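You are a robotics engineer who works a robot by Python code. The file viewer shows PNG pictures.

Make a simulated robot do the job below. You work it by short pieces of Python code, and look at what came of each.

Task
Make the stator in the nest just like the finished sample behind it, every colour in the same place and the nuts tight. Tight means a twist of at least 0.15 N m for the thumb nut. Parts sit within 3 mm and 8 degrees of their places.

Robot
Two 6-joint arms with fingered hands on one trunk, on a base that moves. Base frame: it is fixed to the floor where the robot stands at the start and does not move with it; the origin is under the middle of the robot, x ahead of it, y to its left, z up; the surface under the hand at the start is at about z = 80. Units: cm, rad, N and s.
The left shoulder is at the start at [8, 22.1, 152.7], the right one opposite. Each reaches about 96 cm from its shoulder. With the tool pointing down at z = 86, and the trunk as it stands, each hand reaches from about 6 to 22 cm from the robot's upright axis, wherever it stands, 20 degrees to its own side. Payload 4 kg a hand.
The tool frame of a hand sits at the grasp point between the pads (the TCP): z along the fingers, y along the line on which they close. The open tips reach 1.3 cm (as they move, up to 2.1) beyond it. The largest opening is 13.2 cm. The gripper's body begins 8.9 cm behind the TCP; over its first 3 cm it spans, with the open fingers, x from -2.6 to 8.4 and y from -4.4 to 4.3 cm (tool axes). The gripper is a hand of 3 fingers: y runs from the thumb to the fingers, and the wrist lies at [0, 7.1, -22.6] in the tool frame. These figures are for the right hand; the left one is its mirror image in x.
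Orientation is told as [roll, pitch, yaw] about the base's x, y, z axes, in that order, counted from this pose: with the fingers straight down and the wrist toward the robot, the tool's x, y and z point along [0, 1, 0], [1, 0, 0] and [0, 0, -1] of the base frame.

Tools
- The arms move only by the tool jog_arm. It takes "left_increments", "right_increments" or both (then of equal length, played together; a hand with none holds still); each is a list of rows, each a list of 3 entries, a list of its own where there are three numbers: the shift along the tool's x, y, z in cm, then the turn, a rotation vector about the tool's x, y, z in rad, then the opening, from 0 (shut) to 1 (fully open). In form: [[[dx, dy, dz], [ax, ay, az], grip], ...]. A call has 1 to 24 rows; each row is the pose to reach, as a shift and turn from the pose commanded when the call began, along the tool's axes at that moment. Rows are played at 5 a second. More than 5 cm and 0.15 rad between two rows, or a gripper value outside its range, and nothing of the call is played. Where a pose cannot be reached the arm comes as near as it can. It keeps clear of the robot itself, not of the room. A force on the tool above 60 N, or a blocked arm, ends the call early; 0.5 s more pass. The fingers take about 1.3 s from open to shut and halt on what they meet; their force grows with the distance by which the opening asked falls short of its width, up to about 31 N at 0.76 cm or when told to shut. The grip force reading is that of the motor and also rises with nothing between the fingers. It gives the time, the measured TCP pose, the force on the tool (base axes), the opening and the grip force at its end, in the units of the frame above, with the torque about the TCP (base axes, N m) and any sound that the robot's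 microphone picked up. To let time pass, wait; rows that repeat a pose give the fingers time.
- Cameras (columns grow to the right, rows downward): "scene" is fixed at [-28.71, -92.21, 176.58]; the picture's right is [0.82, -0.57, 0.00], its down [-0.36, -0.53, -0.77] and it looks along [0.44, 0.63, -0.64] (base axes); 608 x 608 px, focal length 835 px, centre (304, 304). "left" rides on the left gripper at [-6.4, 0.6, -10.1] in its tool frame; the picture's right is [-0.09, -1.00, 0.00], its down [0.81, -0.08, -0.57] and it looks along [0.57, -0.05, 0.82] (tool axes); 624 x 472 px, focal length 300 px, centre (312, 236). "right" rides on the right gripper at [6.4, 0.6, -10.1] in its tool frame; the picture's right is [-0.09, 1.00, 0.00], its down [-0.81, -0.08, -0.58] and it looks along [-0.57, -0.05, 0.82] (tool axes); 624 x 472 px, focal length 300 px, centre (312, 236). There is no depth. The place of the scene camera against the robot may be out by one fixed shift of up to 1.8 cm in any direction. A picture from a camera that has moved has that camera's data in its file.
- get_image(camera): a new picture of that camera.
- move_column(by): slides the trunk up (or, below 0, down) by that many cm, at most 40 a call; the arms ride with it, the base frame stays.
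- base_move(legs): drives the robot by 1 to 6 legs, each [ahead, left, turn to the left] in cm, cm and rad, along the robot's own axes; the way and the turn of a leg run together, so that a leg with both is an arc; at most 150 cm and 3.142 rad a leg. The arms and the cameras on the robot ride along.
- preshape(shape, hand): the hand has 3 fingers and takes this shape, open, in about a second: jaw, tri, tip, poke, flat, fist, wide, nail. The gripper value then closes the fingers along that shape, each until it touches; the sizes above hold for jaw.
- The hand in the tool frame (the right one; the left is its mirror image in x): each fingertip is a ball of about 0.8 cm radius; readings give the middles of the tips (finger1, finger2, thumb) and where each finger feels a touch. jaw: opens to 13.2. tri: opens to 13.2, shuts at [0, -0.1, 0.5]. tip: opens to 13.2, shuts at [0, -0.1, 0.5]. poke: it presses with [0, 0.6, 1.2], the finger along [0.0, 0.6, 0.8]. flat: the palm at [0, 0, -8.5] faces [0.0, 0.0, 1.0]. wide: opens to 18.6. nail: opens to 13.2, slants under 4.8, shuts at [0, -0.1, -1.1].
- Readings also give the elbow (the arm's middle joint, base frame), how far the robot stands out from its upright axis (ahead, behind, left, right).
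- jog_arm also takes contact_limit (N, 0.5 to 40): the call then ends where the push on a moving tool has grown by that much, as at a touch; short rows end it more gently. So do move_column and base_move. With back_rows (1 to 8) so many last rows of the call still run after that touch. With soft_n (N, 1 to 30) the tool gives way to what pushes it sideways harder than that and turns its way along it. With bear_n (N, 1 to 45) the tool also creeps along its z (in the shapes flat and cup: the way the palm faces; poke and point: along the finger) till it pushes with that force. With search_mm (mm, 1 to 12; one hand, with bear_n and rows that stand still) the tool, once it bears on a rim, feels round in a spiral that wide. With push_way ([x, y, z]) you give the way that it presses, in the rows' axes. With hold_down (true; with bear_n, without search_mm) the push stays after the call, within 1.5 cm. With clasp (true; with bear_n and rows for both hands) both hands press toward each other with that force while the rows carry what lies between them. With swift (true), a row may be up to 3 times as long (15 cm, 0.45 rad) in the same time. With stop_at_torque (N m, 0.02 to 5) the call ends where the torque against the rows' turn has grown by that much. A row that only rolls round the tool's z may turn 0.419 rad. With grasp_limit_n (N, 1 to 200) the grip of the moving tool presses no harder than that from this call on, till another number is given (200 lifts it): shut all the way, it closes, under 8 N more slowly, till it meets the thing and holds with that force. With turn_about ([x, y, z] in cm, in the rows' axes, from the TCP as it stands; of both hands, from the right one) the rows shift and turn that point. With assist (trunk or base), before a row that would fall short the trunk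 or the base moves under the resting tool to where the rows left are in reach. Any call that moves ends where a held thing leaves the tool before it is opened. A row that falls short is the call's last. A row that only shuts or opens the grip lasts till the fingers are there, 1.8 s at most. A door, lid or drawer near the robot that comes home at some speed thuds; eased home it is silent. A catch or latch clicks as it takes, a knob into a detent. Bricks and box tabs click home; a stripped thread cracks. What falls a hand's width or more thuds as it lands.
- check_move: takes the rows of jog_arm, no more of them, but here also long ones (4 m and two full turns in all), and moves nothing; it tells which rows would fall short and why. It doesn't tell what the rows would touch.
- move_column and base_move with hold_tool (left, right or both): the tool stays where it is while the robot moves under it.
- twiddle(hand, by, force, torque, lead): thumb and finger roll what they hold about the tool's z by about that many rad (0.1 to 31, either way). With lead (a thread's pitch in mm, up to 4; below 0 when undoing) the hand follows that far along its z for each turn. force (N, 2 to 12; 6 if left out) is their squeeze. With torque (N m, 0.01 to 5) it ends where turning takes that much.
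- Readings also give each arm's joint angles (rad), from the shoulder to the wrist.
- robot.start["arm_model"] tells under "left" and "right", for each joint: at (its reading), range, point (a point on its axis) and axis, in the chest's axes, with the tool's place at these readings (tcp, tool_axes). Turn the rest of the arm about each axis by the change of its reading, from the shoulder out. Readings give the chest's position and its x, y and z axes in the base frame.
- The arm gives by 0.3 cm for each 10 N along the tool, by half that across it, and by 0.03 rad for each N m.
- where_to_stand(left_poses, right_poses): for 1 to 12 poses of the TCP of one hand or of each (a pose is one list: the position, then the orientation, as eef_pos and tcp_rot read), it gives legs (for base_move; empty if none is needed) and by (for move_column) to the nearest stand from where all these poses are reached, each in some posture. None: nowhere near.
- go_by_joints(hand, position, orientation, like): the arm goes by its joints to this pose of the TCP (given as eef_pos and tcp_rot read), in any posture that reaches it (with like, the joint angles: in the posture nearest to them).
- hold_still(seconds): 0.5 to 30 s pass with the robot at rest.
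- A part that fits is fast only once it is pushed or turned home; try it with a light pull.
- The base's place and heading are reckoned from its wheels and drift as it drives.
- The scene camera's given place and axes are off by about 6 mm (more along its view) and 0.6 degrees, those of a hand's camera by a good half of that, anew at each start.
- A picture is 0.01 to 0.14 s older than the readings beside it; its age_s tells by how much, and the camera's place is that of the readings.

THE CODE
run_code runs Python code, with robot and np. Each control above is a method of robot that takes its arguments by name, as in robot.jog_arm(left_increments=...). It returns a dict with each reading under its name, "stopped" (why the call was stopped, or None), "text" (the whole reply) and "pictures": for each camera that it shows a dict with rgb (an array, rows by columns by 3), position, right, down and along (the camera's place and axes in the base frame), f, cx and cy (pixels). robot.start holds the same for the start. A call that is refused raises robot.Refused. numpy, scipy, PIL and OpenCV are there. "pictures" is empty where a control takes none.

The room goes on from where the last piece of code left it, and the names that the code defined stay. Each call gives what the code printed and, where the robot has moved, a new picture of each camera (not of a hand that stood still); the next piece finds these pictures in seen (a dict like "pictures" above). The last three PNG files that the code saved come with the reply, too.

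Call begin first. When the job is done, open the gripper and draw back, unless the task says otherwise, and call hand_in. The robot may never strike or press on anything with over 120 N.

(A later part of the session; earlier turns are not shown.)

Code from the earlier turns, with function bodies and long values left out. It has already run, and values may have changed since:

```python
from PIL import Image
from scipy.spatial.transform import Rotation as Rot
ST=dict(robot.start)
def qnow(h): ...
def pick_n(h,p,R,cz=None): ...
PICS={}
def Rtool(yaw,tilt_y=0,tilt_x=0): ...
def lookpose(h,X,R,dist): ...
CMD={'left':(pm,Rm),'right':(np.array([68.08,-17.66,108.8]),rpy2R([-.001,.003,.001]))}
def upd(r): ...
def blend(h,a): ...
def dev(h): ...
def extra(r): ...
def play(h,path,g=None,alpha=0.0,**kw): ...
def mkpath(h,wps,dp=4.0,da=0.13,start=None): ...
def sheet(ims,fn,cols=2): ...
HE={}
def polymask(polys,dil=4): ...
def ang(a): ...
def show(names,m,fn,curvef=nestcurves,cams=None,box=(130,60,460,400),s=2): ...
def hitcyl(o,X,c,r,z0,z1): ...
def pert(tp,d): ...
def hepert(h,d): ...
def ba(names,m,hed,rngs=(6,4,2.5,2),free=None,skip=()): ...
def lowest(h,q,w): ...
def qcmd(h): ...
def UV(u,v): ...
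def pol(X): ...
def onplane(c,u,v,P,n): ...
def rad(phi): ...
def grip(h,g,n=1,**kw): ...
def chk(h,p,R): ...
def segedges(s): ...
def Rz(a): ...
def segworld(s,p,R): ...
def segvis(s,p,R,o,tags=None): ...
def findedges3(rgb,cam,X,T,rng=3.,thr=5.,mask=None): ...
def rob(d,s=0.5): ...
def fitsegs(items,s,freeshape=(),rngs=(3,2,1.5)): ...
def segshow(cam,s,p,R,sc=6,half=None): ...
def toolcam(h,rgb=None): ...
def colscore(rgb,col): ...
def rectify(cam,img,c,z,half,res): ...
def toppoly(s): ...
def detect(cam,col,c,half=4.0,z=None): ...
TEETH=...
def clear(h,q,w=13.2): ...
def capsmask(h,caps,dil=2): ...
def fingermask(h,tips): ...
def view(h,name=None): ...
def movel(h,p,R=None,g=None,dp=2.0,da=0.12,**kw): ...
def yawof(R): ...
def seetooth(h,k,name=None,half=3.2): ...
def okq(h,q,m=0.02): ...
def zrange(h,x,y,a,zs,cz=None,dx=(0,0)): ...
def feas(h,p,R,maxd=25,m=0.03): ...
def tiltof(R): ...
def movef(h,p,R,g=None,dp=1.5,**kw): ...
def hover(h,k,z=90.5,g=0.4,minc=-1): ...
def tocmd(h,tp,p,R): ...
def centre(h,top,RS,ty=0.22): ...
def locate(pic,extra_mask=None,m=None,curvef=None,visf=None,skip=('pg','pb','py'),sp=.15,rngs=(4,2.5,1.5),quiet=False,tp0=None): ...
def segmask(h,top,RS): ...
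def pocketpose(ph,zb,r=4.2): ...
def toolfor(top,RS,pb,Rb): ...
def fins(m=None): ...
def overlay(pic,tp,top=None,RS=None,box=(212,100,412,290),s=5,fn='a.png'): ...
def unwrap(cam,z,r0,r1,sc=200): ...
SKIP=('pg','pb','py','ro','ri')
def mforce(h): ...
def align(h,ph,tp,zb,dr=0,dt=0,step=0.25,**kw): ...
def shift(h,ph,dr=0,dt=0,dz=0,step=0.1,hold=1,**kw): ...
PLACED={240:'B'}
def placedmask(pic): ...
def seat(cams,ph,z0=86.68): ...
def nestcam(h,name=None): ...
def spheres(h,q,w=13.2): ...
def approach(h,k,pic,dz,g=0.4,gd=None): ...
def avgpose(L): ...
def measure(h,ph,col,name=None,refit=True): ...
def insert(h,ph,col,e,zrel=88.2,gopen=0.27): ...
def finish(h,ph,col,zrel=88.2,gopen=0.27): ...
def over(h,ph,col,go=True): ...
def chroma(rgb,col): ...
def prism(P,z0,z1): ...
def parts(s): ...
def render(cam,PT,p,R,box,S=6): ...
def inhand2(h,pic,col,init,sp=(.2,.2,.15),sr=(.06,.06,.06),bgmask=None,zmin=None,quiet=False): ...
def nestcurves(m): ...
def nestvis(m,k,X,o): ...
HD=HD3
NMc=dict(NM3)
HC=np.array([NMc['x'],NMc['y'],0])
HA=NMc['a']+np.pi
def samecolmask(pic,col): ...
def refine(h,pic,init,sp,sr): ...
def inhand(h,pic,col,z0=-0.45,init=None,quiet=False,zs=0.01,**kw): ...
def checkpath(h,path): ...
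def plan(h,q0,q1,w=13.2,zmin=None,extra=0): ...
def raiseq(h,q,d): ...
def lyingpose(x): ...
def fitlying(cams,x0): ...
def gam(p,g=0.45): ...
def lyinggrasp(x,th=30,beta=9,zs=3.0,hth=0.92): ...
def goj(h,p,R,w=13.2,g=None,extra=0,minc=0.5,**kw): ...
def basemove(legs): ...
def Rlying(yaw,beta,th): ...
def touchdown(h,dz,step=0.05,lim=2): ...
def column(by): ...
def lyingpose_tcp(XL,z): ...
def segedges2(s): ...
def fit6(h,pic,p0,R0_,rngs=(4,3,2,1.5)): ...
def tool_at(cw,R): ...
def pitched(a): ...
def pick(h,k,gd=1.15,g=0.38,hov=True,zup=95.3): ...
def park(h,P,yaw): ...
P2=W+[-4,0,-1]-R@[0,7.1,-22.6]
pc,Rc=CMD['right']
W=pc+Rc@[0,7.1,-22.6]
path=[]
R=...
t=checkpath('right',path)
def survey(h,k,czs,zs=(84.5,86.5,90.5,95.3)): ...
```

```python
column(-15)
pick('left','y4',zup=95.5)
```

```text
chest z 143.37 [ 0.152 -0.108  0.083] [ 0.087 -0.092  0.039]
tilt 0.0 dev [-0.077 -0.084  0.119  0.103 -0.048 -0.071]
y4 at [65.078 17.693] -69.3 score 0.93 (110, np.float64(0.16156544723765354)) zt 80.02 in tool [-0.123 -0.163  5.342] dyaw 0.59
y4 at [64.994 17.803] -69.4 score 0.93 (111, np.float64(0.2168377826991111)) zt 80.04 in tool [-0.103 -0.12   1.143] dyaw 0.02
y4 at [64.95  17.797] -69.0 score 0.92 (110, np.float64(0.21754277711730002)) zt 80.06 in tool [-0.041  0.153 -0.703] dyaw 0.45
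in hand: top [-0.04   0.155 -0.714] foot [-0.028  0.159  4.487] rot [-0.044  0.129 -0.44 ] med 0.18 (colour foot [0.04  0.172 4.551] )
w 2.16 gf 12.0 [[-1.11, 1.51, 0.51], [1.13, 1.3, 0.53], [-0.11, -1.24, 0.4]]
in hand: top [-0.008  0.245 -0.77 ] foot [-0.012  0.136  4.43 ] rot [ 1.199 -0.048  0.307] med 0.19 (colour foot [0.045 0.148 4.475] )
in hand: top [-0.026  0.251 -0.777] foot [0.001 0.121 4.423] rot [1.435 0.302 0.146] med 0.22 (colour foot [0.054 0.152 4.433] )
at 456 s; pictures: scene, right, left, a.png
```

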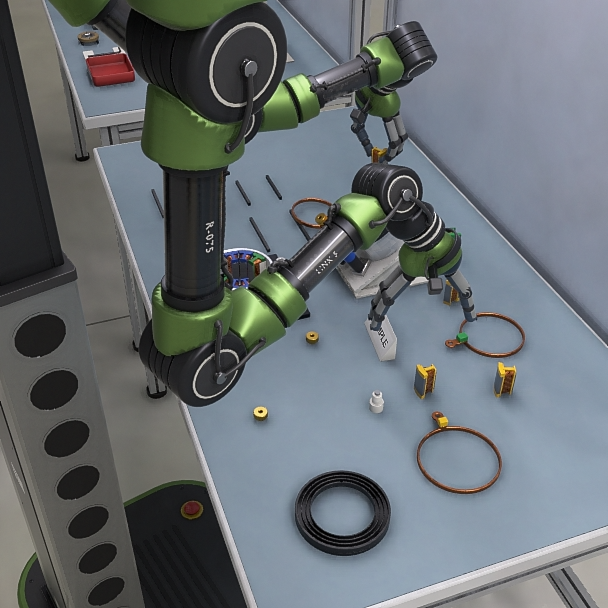

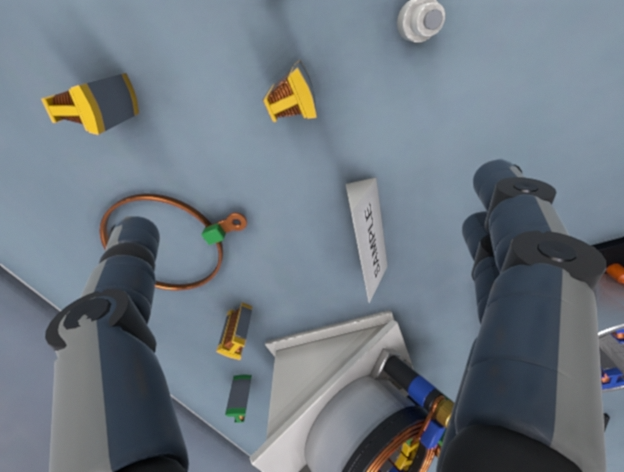

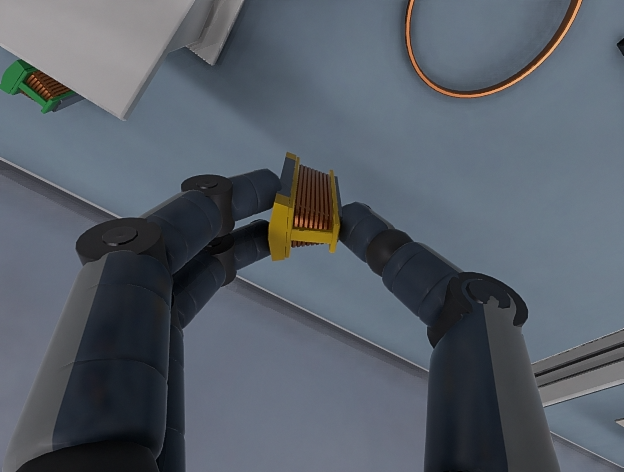

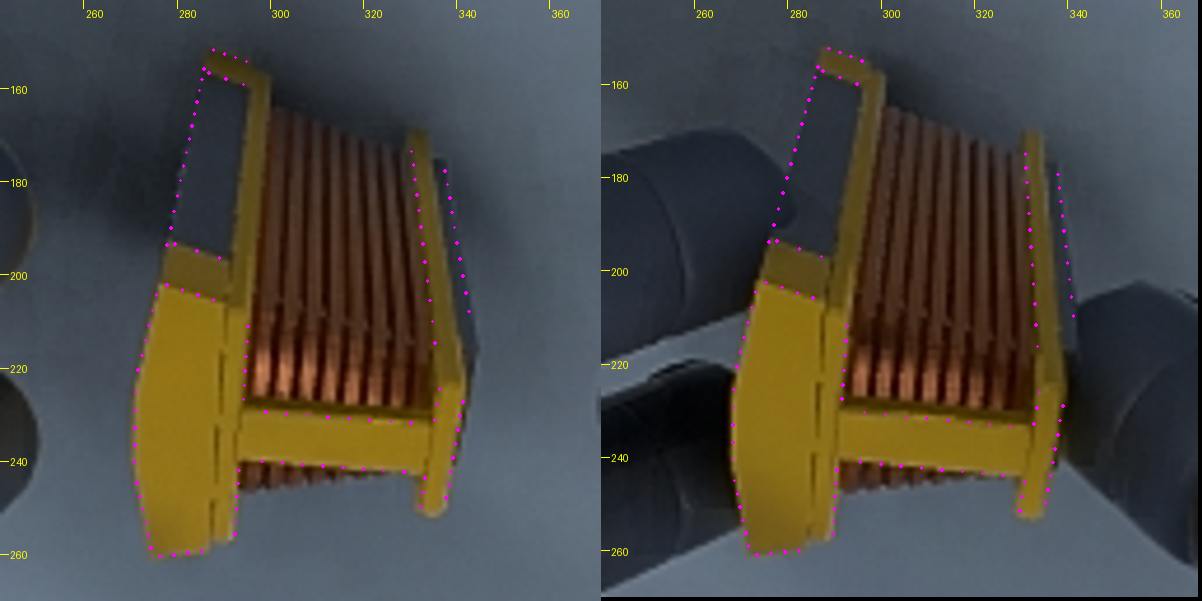

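```python
def column_hold(by,h):
    r=upd(robot.move_column(by=by,hold_tool=h));o='right' if h=='left' else 'left'
    CMD[o]=(CMD[o][0]+[0,0,by],CMD[o][1]);print(extra(r),r['stopped'],ST['chest position'],dev(h),dev(o));blend(h,0.5);blend(o,0.5)
P=np.array([58,28,93.]);movef('left',P,CMD['left'][1],dp=1.5)
P=np.array([42,30,91.]);movef('left',P,Rtool(-110),dp=1.5)
column_hold(15,'left')
p,tp,e=over('left',330,'Y')
```

```text
[] None [-0.05, 0.02, 158.28] [-0.03   0.09  -0.08  -0.122  0.167 -0.18 ] [ 0.067  0.058 -0.111 -0.031  0.047 -0.016]
Traceback (most recent call last):
  File "code86", line 8, in <module>
    p,tp,e=over('left',330,'Y')
           ~~~~^^^^^^^^^^^^^^^^
  File "code49", line 7, in over
    P,R=toolfor(*HELD[h],*pocketpose(ph,90.6));goj(h,P,feas(h,P,R),w=2.5,minc=0.3)
                                               ~~~^^^^^^^^^^^^^^^^^^^^^^^^^^^^^^^^
  File "code65", line 7, in goj
    t=checkpath(h,path);assert t.startswith('every row'),t
                               ~~~~~~~~~~~~^^^^^^^^^^^^^
AssertionError: left hand would fall short: row 18, 19, 20, 21, 22, 23, 24 (row 18: joint 6 at its end (1 is at the shoulder); short by 0.5 cm and 1.396 rad; another posture of the arm reaches the last pose; with assist the robot looks for a place from which the rows are in reach)
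at 466 s; pictures: scene, right, left
```

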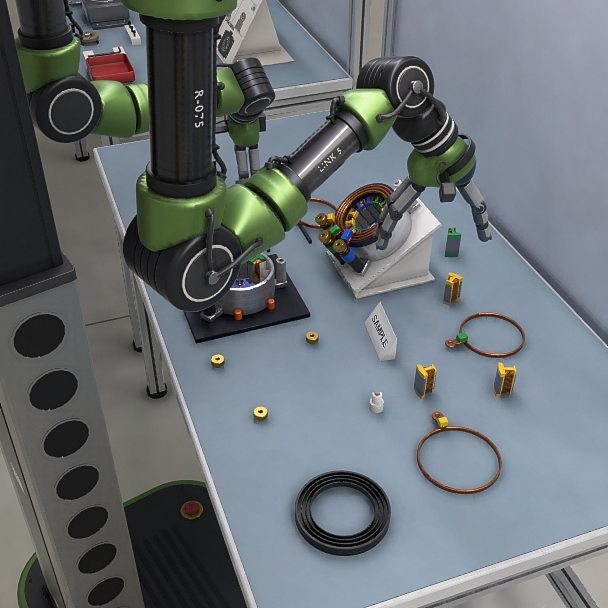

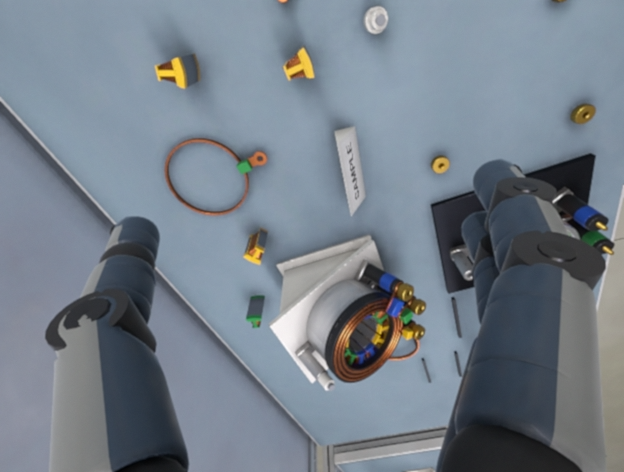

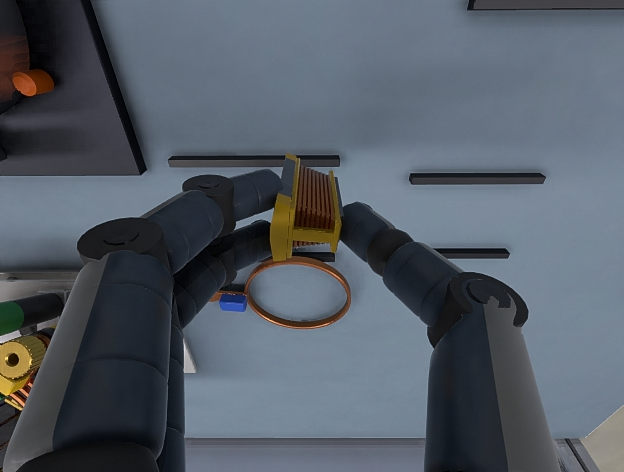

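```python
def rows_of(h,path,g):
    p0,R=CMD[h];gs=g if np.ndim(g) else [g]*len(path);out=[];prev=np.zeros(3)
    for (p,Ri),gi in zip(path,gs):
        v=Rot.from_matrix(R.T@Ri).as_rotvec();n=np.linalg.norm(v)
        if n>1e-6:
            v2=v*(1-2*np.pi/n)
            if np.linalg.norm(v2-prev)<np.linalg.norm(v-prev): v=v2
        prev=v;out.append([list(map(float,R.T@(p-p0))),list(map(float,v)),float(gi)])
    return out
p,tp,e=over('left',330,'Y')
```

```text
in hand: top [-0.034  0.175 -0.783] foot [-0.051  0.213  4.418] rot [-0.42  -0.184  0.593] med 0.18 (colour foot [0.011 0.201 4.438] )
foot: rad -0.226 tan -0.242 z 87.60 rot [-0.02   0.074  0.205] | seen-cmd [0.328 0.019 0.104] | foot in hand [-0.036  0.192  4.429]
foot: rad -0.020 tan 0.031 z 86.98 rot [-0.034  0.052  0.243] | seen-cmd [ 0.295 -0.006 -0.052] | foot in hand [-0.034  0.196  4.433]
foot: rad 0.013 tan 0.015 z 86.39 rot [ 0.457  0.138 -0.29 ] | seen-cmd [0.294 0.043 0.024] | foot in hand [-0.034  0.196  4.433]
at 481 s; pictures: scene, left, c.png
```

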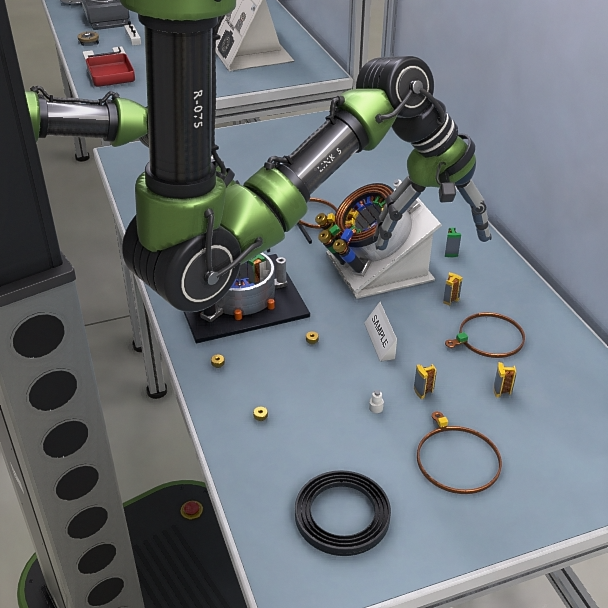

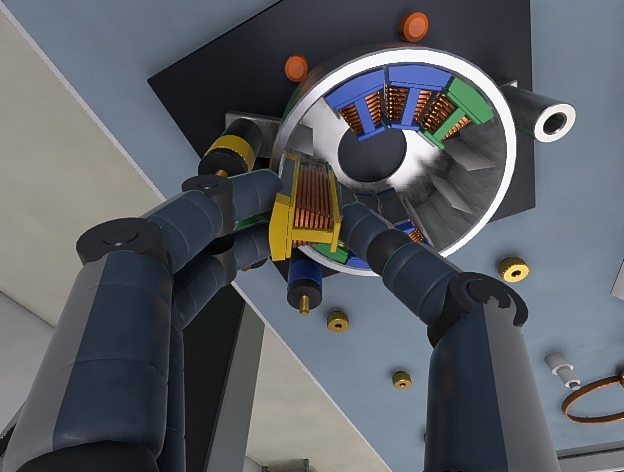

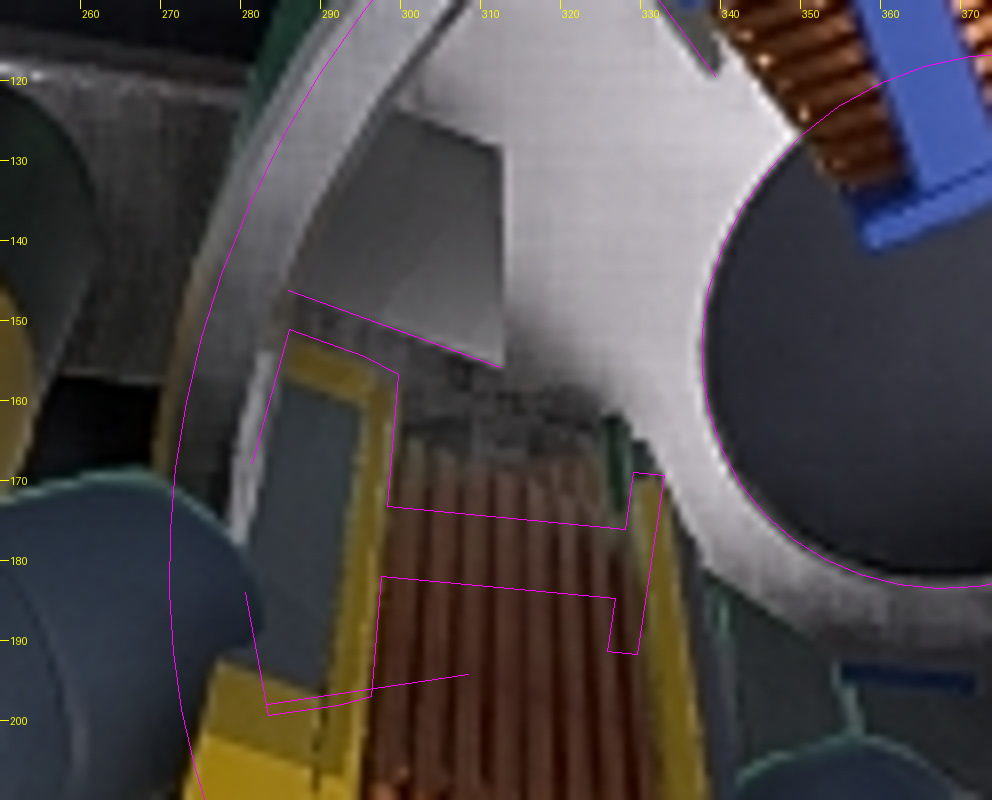

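```python
ok=insert('left',330,'Y',e,zrel=89.15,gopen=0.24)
if ok:
    grip('left',1.0) if False else None
    for i,(yaw,ty,d) in enumerate([(120,-10,25),(80,-10,25)]):
        P,R=lookpose('left',(29,11.2,85.5),Rtool(yaw,ty),d);goj('left',P,R,g=1.0)
        p,cam=view('left','w%d'%i);p['mask']=np.maximum(p['mask'],placedmask(p));tp=locate(p,None,skip=SKIP,sp=.5,rngs=(6,4,2.5,1.5));print(tp[0]-p['tcp'][0])
    park('left',(36,42,108),110)
```

```text
z 89.88 F(rad,tan,z) -0.0 -0.1 -1.3 None
  z 88.91 F(rad,tan,z) 0.2 -0.6 -1.6 None
released: w 3.05 F [0.2, 0.2, 0.5]
pocket 330: radial -0.05 tang -0.03 top z 86.69 turn -0.5 (score 113/133)
locate: shift [0.303 0.013 0.032] [-0.01   0.08   0.001] {'hole': (4, 0.32), 'boss': (24, 0.36), 'n0': (14, 0.2), 'n1': (24, 0.1), 'n2': (24, 0.13), 'n3': (10, 0.3), 'sil': (60, 0.09)}
[0.302 0.055 0.035]
locate: shift [ 0.274  0.042 -0.073] [-0.06   0.041  0.024] {'hole': (14, 0.13), 'boss': (24, 0.13), 'n0': (24, 0.23), 'n2': (24, 0.13), 'n3': (9, 0.16), 'sil': (58, 0.2)}
[ 0.302  0.092 -0.08 ]
at 495 s; pictures: scene, left, b.png
```

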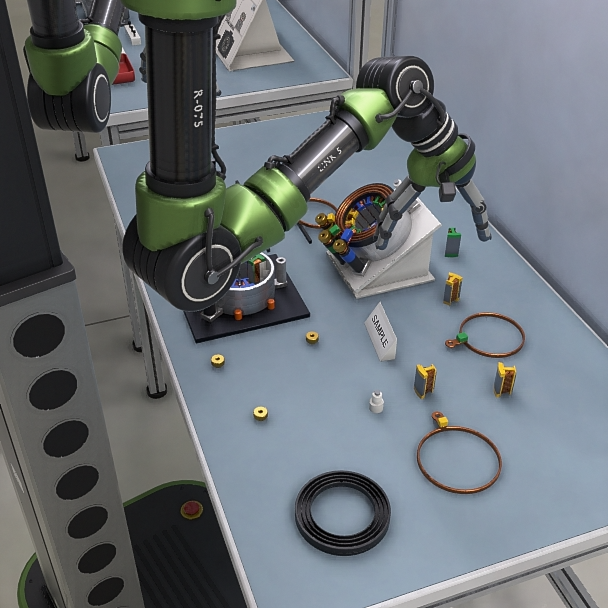

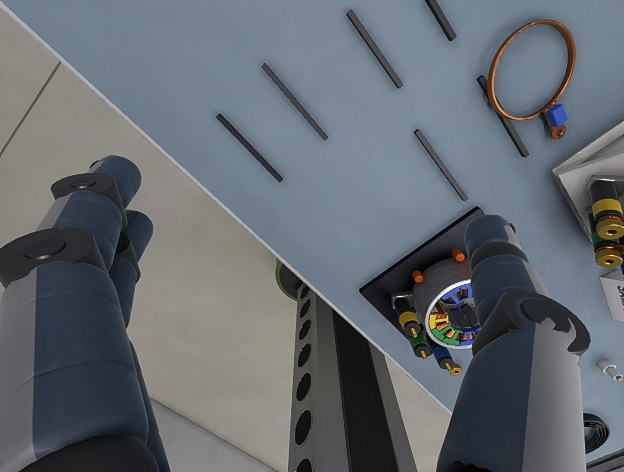

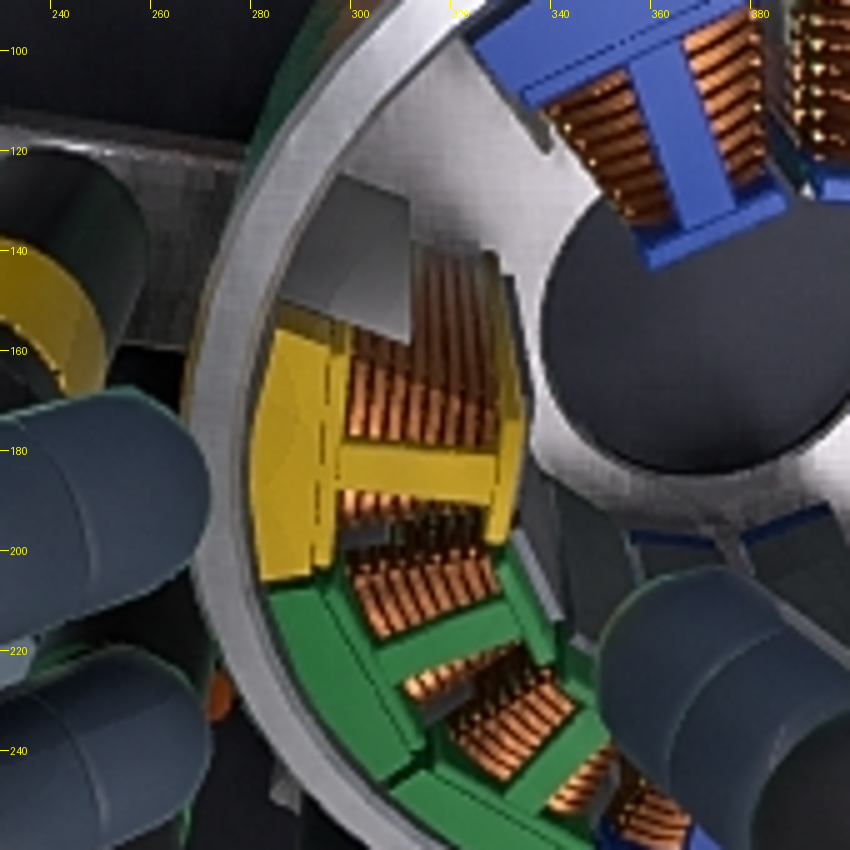

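```python
def shiftmodel(dx,dy):
    global HC
    for k in('x','nx'): NMc[k]+=dx
    for k in('y','ny'): NMc[k]+=dy
    HC=np.array([NMc['x'],NMc['y'],0])
    for k,(c,x,y,a) in TEETH.items(): TEETH[k]=(c,x+dx,y+dy,a)
shiftmodel(-.29,-.05)
rv=[(150,0,22),(120,0,21),(175,25,20),(200,0,22),(150,30,22),(-100,0,22),(-70,0,20),(-40,0,20),(-90,25,21)]
RN=[]
for i,(yaw,ty,d) in enumerate(rv):
    P,R=lookpose('right',(28.9,11.2,85.5),Rtool(yaw,ty),d)
    try:
        R=feas('right',P,R);goj('right',P,R)
    except Exception as ex: print(i,'skip',str(ex)[:150]);continue
    p,cam=view('right','r%d'%(i+1));p['mask']=np.maximum(p['mask'],placedmask(p));RN.append('r%d'%(i+1));print(i,dev('right'))
sheet([PICS[n]['rgb'] for n in RN[:6]],'a.png')
```

```text
0 [ 0.065  0.019 -0.028  0.04   0.069 -0.04 ]
1 [ 0.111 -0.045 -0.056 -0.075  0.049 -0.056]
2 [ 0.092  0.019 -0.002 -0.03  -0.038  0.107]
3 [ 0.014 -0.055  0.014 -0.075 -0.027 -0.059]
4 [-0.016  0.054  0.038  0.22   0.012 -0.   ]
5 [ 0.     0.139 -0.168  0.025 -0.086 -0.067]
6 [ 0.052 -0.108  0.091 -0.048 -0.103  0.029]
7 [ 0.042  0.054 -0.056 -0.252 -0.051  0.085]
8 [-0.097 -0.112  0.023 -0.     0.013  0.112]
at 524 s; pictures: scene, right, a.png
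```

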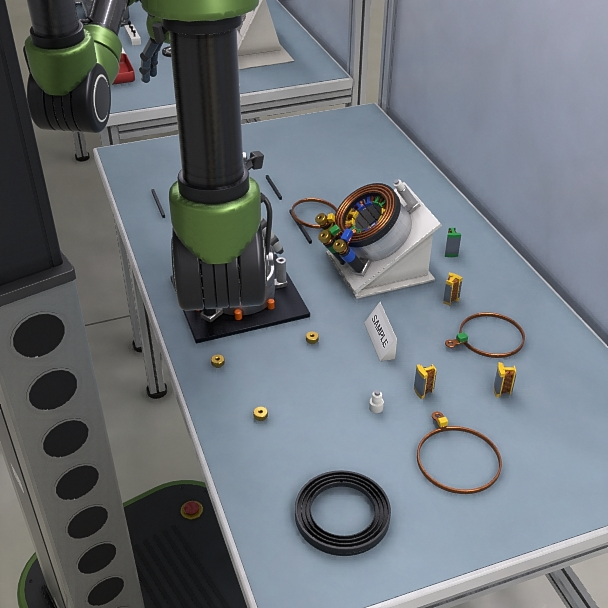

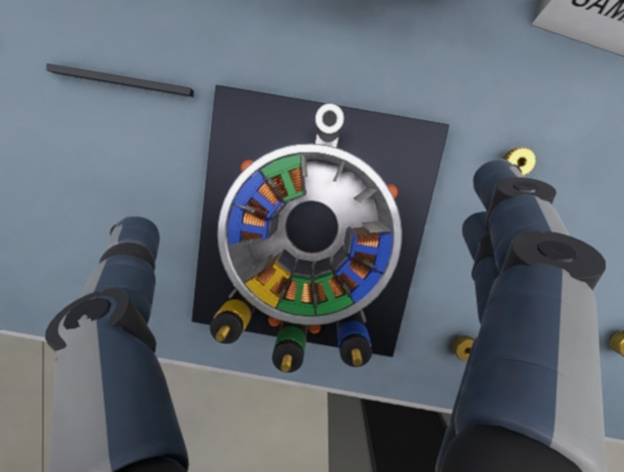

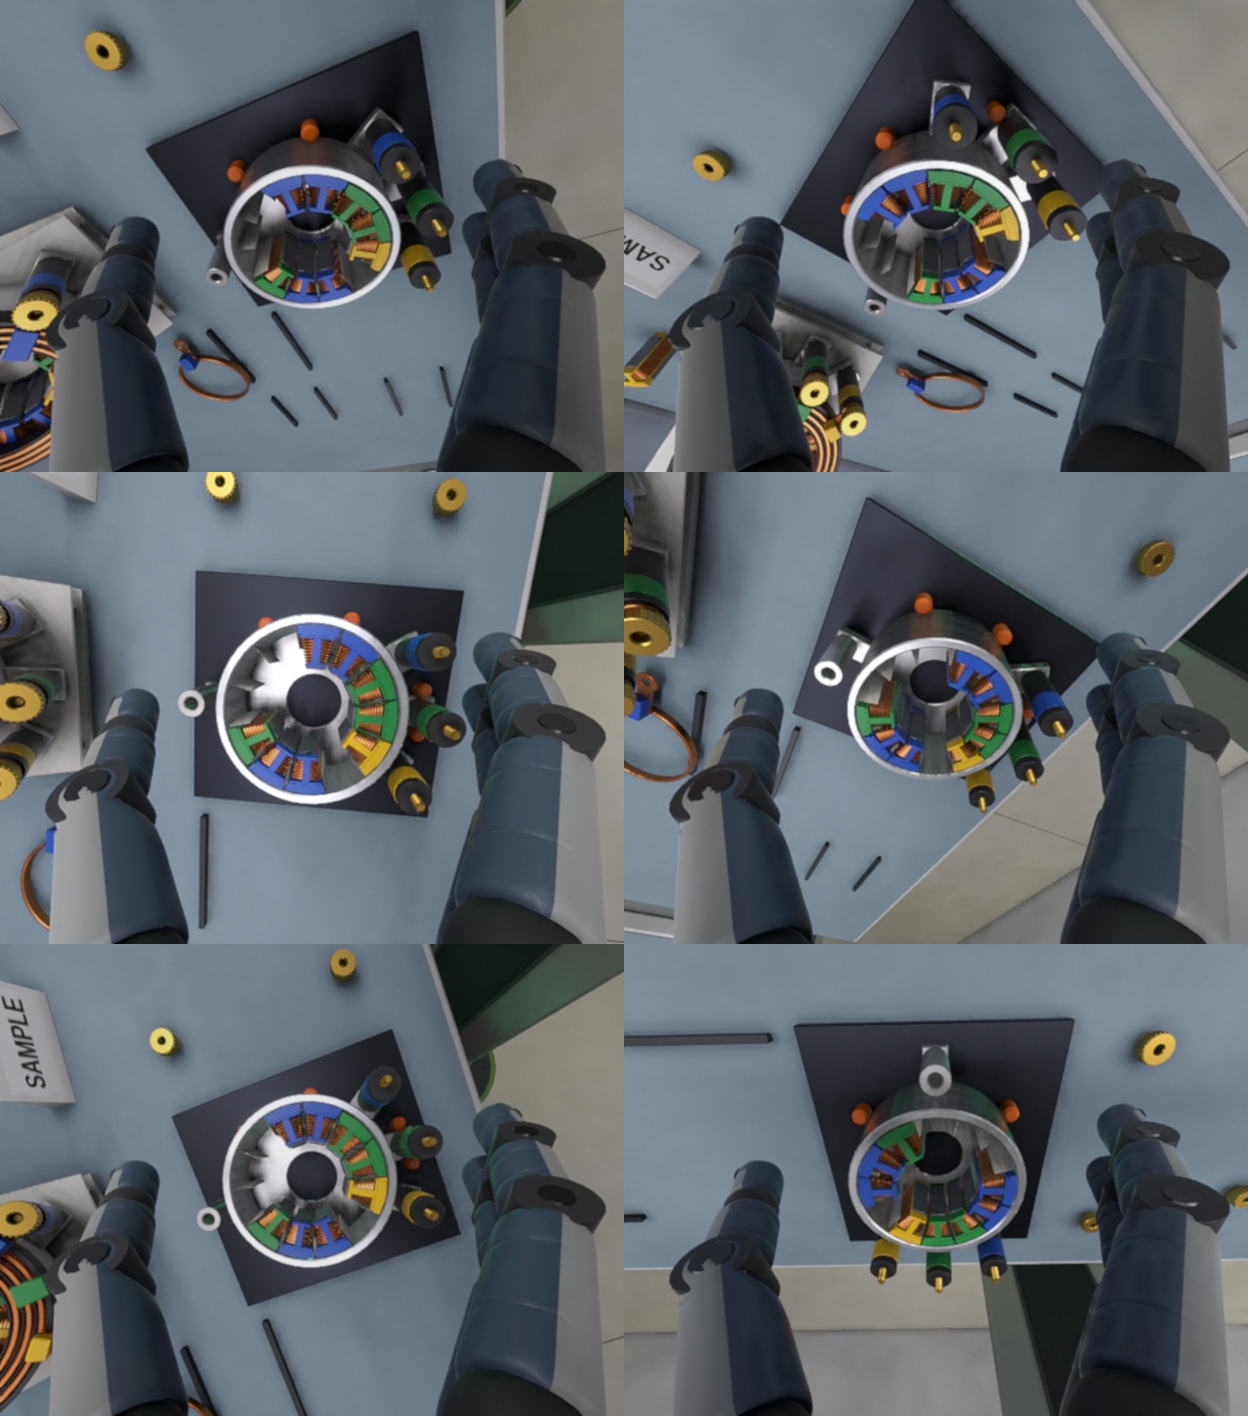

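```python
NMr,HDr,CAMSr,PD=ba(RN,NMc,{'right':np.zeros(7)},rngs=(7,4,2.5,2),free=['x','y','nx','ny','a','na','Ro','Rh','Rb'],skip=SKIP);print(PD[:,:3],{k:round(NMc[k],3) for k in('x','y','nx','ny','a','na','Ro','Rh','Rb')})
HD['right']=HDr['right'];HE['right']=hepert('right',HD['right'])
for ph in PLACED: seat([dict(CAMSr[n],mask=fingermask('right',PICS[n]['tips'])) for n in('r3','r5','r9','r1','r6')],ph)
p=PICS['r1'];rgb=p['rgb'].copy();rgb[fingermask('right',p['tips'])>0]//=2;Image.fromarray(rgb).save('a.png')
```

```text
{'hole': (104, 0.09), 'boss': (204, 0.25), 'n0': (137, 0.13), 'n1': (129, 0.05), 'n2': (126, 0.12), 'n3': (104, 0.11), 'sil': (363, 0.12), 'far': (79, 0.13)}
{'x': (28.938, 0.02), 'y': (11.283, 0.02), 'nx': (28.582, 0.02), 'ny': (11.415, 0.02), 'a': (-0.253, 0.003), 'na': (-0.249, 0.003), 'Ro': (6.063, 0.005), 'Rh': (2.222, 0.008), 'Rb': (0.88, 0.005)}
{'right': array([ 0.391,  0.106, -0.098, -0.002, -0.004, -0.001, -0.468])} [0.034 0.038 0.034 0.001 0.001 0.003 0.436]
[[ 0.03  -0.001 -0.059]
 [ 0.038  0.01   0.026]
 [ 0.008 -0.036  0.011]
 [ 0.007 -0.024  0.004]
 [-0.06   0.038  0.035]
 [ 0.022  0.011 -0.004]
 [-0.026 -0.031  0.032]
 [-0.007  0.028 -0.017]
 [-0.012  0.005 -0.012]] {'x': np.float64(28.928), 'y': np.float64(11.156), 'nx': np.float64(28.551), 'ny': np.float64(11.264), 'a': np.float64(-0.256), 'na': np.float64(-0.255), 'Ro': np.float64(6.03), 'Rh': np.float64(2.245), 'Rb': np.float64(0.863)}
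pocket 240: radial 0.10 tang 0.09 top z 86.67 turn -0.3 (score 212/302)
pocket 270: radial 0.07 tang 0.03 top z 86.65 turn 1.0 (score 207/311)
pocket 0: radial -0.04 tang -0.11 top z 86.62 turn 0.3 (score 231/295)
pocket 90: radial -0.05 tang -0.02 top z 86.67 turn 0.3 (score 182/317)
pocket 60: radial -0.02 tang -0.08 top z 86.64 turn -0.3 (score 211/314)
pocket 210: radial 0.01 tang 0.11 top z 86.67 turn 0.1 (score 236/314)
pocket 30: radial -0.11 tang -0.09 top z 86.63 turn 0.1 (score 250/307)
pocket 330: radial 0.01 tang -0.07 top z 86.69 turn -0.8 (score 223/333)
at 524 s; pictures: a.png
```

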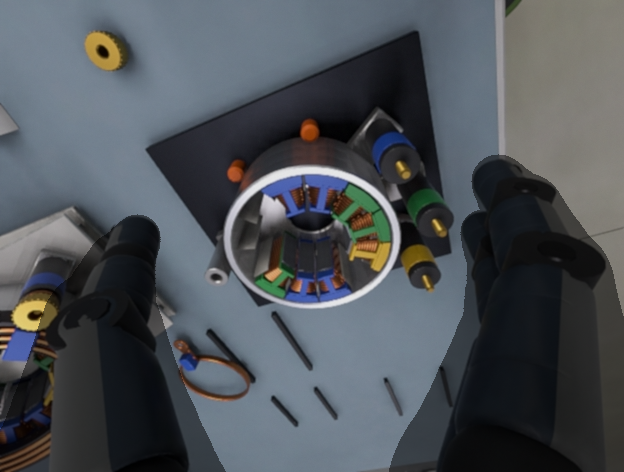

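```python
NMH={'left':dict(NMc),'right':dict(NMr)}
def usehand(h):
    global NMc,HC,HA
    NMc=NMH[h];HC=np.array([NMc['x'],NMc['y'],0]);HA=NMc['a']+np.pi
usehand('right')
pick('right','y2')
```

```text
tilt 0.0 dev [ 0.     0.042  0.028 -0.028  0.049 -0.072]
y2 at [ 40.843 -25.65 ] 166.3 score 0.91 (112, np.float64(0.319656276677064)) zt 80.06 in tool [-0.338 -0.187  5.203] dyaw 1.29
y2 at [ 40.836 -25.701] 166.1 score 0.88 (113, np.float64(0.241691453820235)) zt 80.05 in tool [0.018 0.097 1.265] dyaw -0.15
y2 at [ 40.758 -25.747] 166.3 score 0.87 (113, np.float64(0.23532247569677728)) zt 80.01 in tool [ 0.116  0.24  -0.607] dyaw -0.07
in hand: top [ 0.129  0.244 -0.587] foot [0.057 0.252 4.614] rot [-0.086 -0.791  0.068] med 0.20 (colour foot [-0.009  0.216  4.584] )
in hand: top [ 0.026  0.18  -0.644] foot [-0.041  0.189  4.557] rot [-0.091 -0.732  0.108] med 0.20 (colour foot [-0.129  0.142  4.577] )
w 2.3 gf 12.3 [[1.07, 1.41, 0.46], [-1.07, 1.33, 0.45], [-0.01, -1.2, 0.33]]
in hand: top [-0.018  0.199 -0.704] foot [-0.085  0.106  4.496] rot [ 1.03  -0.738 -0.114] med 0.26 (colour foot [-0.184  0.073  4.569] )
in hand: top [-0.003  0.218 -0.726] foot [-0.063  0.059  4.473] rot [ 1.754 -0.658 -0.17 ] med 0.25 (colour foot [-0.158  0.076  4.523] )
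at 543 s; pictures: scene, right, a.png
```

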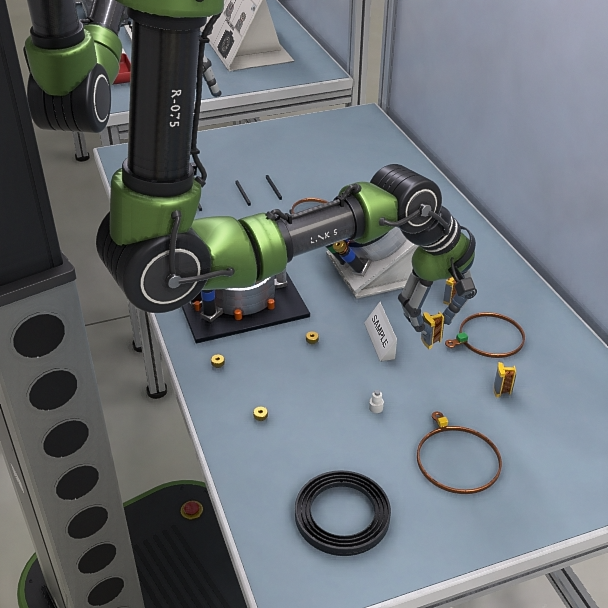

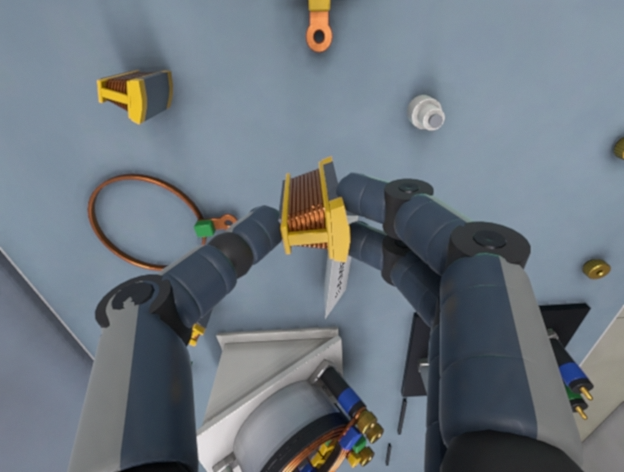

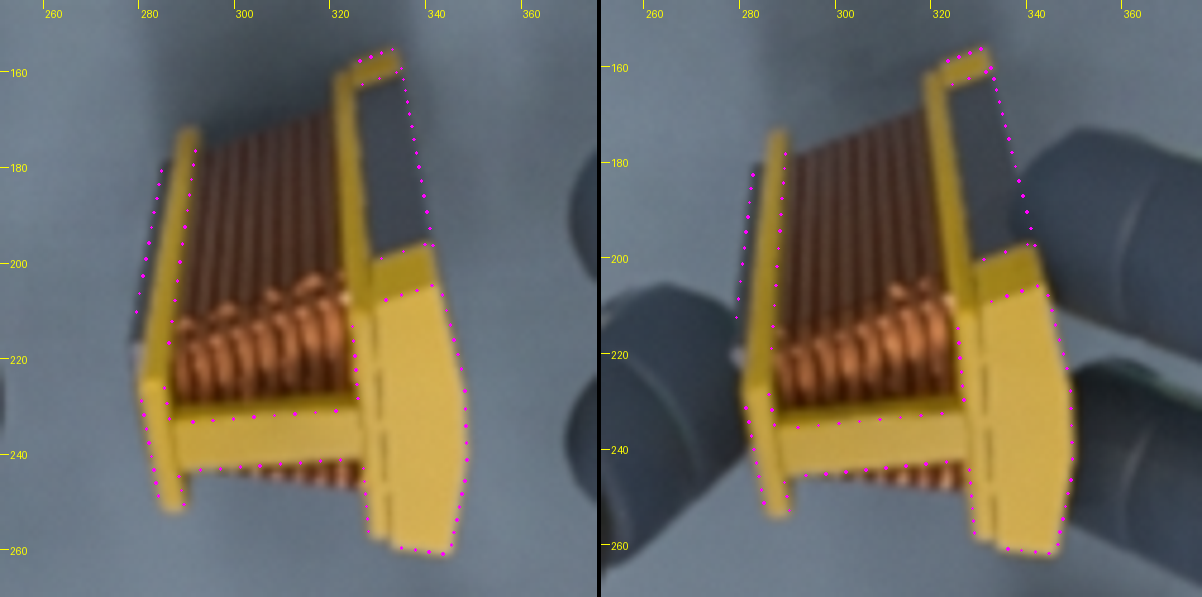

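```python
p,tp,e=over('right',300,'Y')
```

```text
in hand: top [-0.005  0.171 -0.738] foot [-0.082  0.012  4.46 ] rot [ 1.754 -0.85   0.024] med 0.31 (colour foot [-0.16   0.024  4.469] )
foot: rad -0.011 tan 0.004 z 87.53 rot [ 0.097 -0.488  0.06 ] | seen-cmd [ 0.024 -0.039  0.035] | foot in hand [-0.039  0.044  4.467]
foot: rad 0.070 tan 0.003 z 87.14 rot [-0.158 -0.349 -0.068] | seen-cmd [-0.019  0.05   0.095] | foot in hand [-0.047  0.073  4.467]
foot: rad 0.015 tan 0.046 z 86.36 rot [ 0.309  0.159 -0.183] | seen-cmd [-0.057  0.069  0.106] | foot in hand [-0.047  0.073  4.467]
at 552 s; pictures: scene, right, c.png
```

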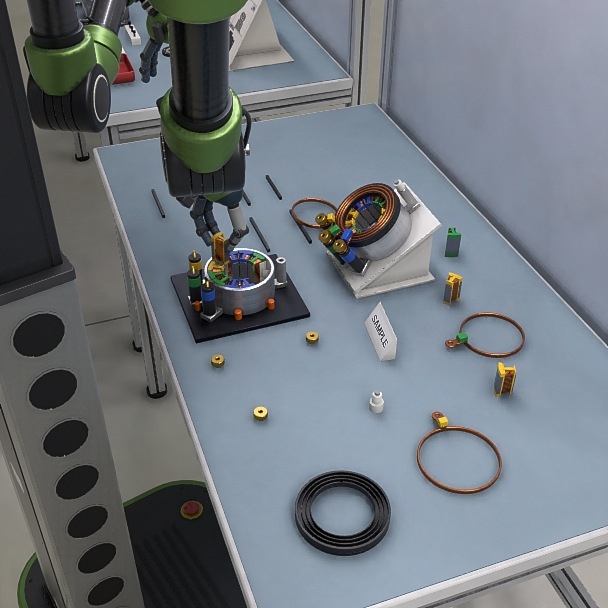

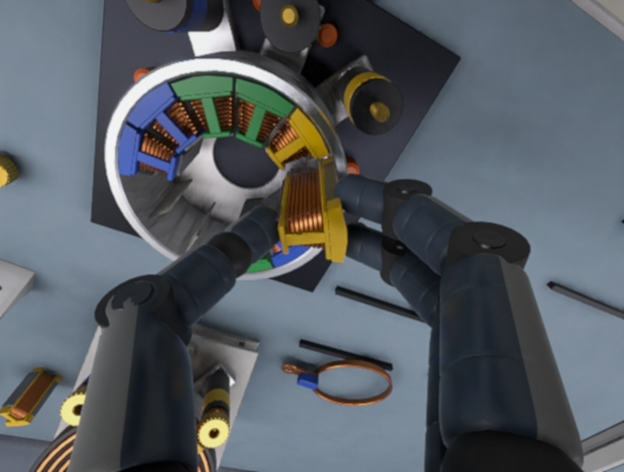

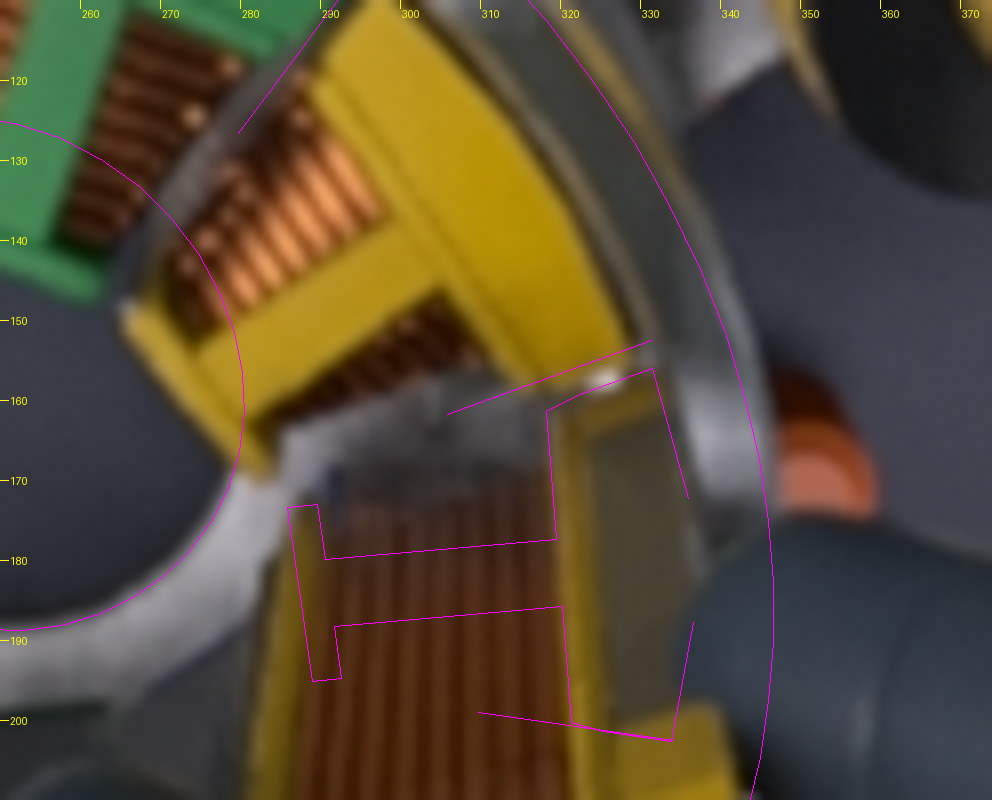

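```python
ok=insert('right',300,'Y',e,zrel=88.4)
if ok:
    pick('right','y3')
    p,tp,e=over('right',120,'Y')
```

```text
z 90.87 F(rad,tan,z) -0.7 0.4 -1.4 None
foot: rad 0.053 tan -0.051 z 86.35 rot [ 0.45   0.109 -0.107] | seen-cmd [0.029 0.139 0.075] | foot in hand [-0.047  0.073  4.467]
  z 90.79 F(rad,tan,z) -0.6 0.1 -1.0 None
foot: rad 0.014 tan -0.049 z 86.35 rot [ 0.318  0.048 -0.152] | seen-cmd [0.043 0.154 0.08 ] | foot in hand [-0.047  0.073  4.467]
  z 90.82 F(rad,tan,z) -0.1 -0.2 -1.6 None
foot: rad -0.040 tan -0.019 z 86.35 rot [ 0.375  0.022 -0.122] | seen-cmd [0.08  0.116 0.075] | foot in hand [-0.047  0.073  4.467]
  z 89.96 F(rad,tan,z) -0.4 -0.5 -1.6 None
  z 88.46 F(rad,tan,z) 0.3 -0.8 -1.2 None
released: w 3.51 F [0.2, -0.5, -0.3]
pocket 300: radial -0.07 tang 0.07 top z 86.79 turn -0.3 (score 108/134)
tilt 0.0 dev [ 0.077 -0.063 -0.105 -0.032  0.024  0.029]
y3 at [ 51.274 -32.696] 143.6 score 0.91 (113, np.float64(0.16402405706565554)) zt 80.05 in tool [-0.395  0.043  5.204] dyaw -0.52
y3 at [ 51.189 -32.755] 143.8 score 0.89 (112, np.float64(0.16719202657106372)) zt 80.03 in tool [0.09  0.07  1.362] dyaw 0.14
y3 at [ 51.143 -32.676] 143.8 score 0.86 (105, np.float64(0.25600940196508254)) zt 80.01 in tool [-0.043  0.302 -0.699] dyaw 0.17
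in hand: top [-0.052  0.305 -0.641] foot [-0.091  0.27   4.56 ] rot [ 0.387 -0.421 -0.121] med 0.20 (colour foot [-0.156  0.248  4.564] )
in hand: top [ 0.03   0.032 -0.664] foot [-0.006 -0.004  4.537] rot [ 0.403 -0.393 -0.104] med 0.20 (colour foot [-0.085 -0.007  4.562] )
w 2.27 gf 12.0 [[1.14, 1.31, 0.55], [-1.1, 1.36, 0.52], [-0.04, -1.31, 0.41]]
in hand: top [ 0.057  0.161 -0.739] foot [ 0.027 -0.003  4.46 ] rot [ 1.807 -0.321 -0.129] med 0.22 (colour foot [-0.072 -0.035  4.524] )
in hand: top [ 0.056  0.167 -0.743] foot [ 0.066 -0.014  4.455] rot [ 1.998  0.123 -0.329] med 0.25 (colour foot [-0.029  0.007  4.472] )
  >> ['stopped in row 9 (right hand): the held thing left the tool; the commanded pose is now the measured one']
  stop/dev: stopped in row 9 (right hand): the held thing left the tool; the commanded pose is now the measured one [-0.151  0.01  -1.42   0.084  0.414 -0.164]
Traceback (most recent call last):
  File "code93", line 4, in <module>
    pick('right','y3')
    ~~~~^^^^^^^^^^^^^^
  File "code78", line 28, in pick
    r=movef(h,np.r_[pc[:2],zup],Rc,dp=1.2);assert not r['stopped']
                                                  ^^^^^^^^^^^^^^^^
AssertionError
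at 580 s; pictures: scene, right, b.png, a.png
```

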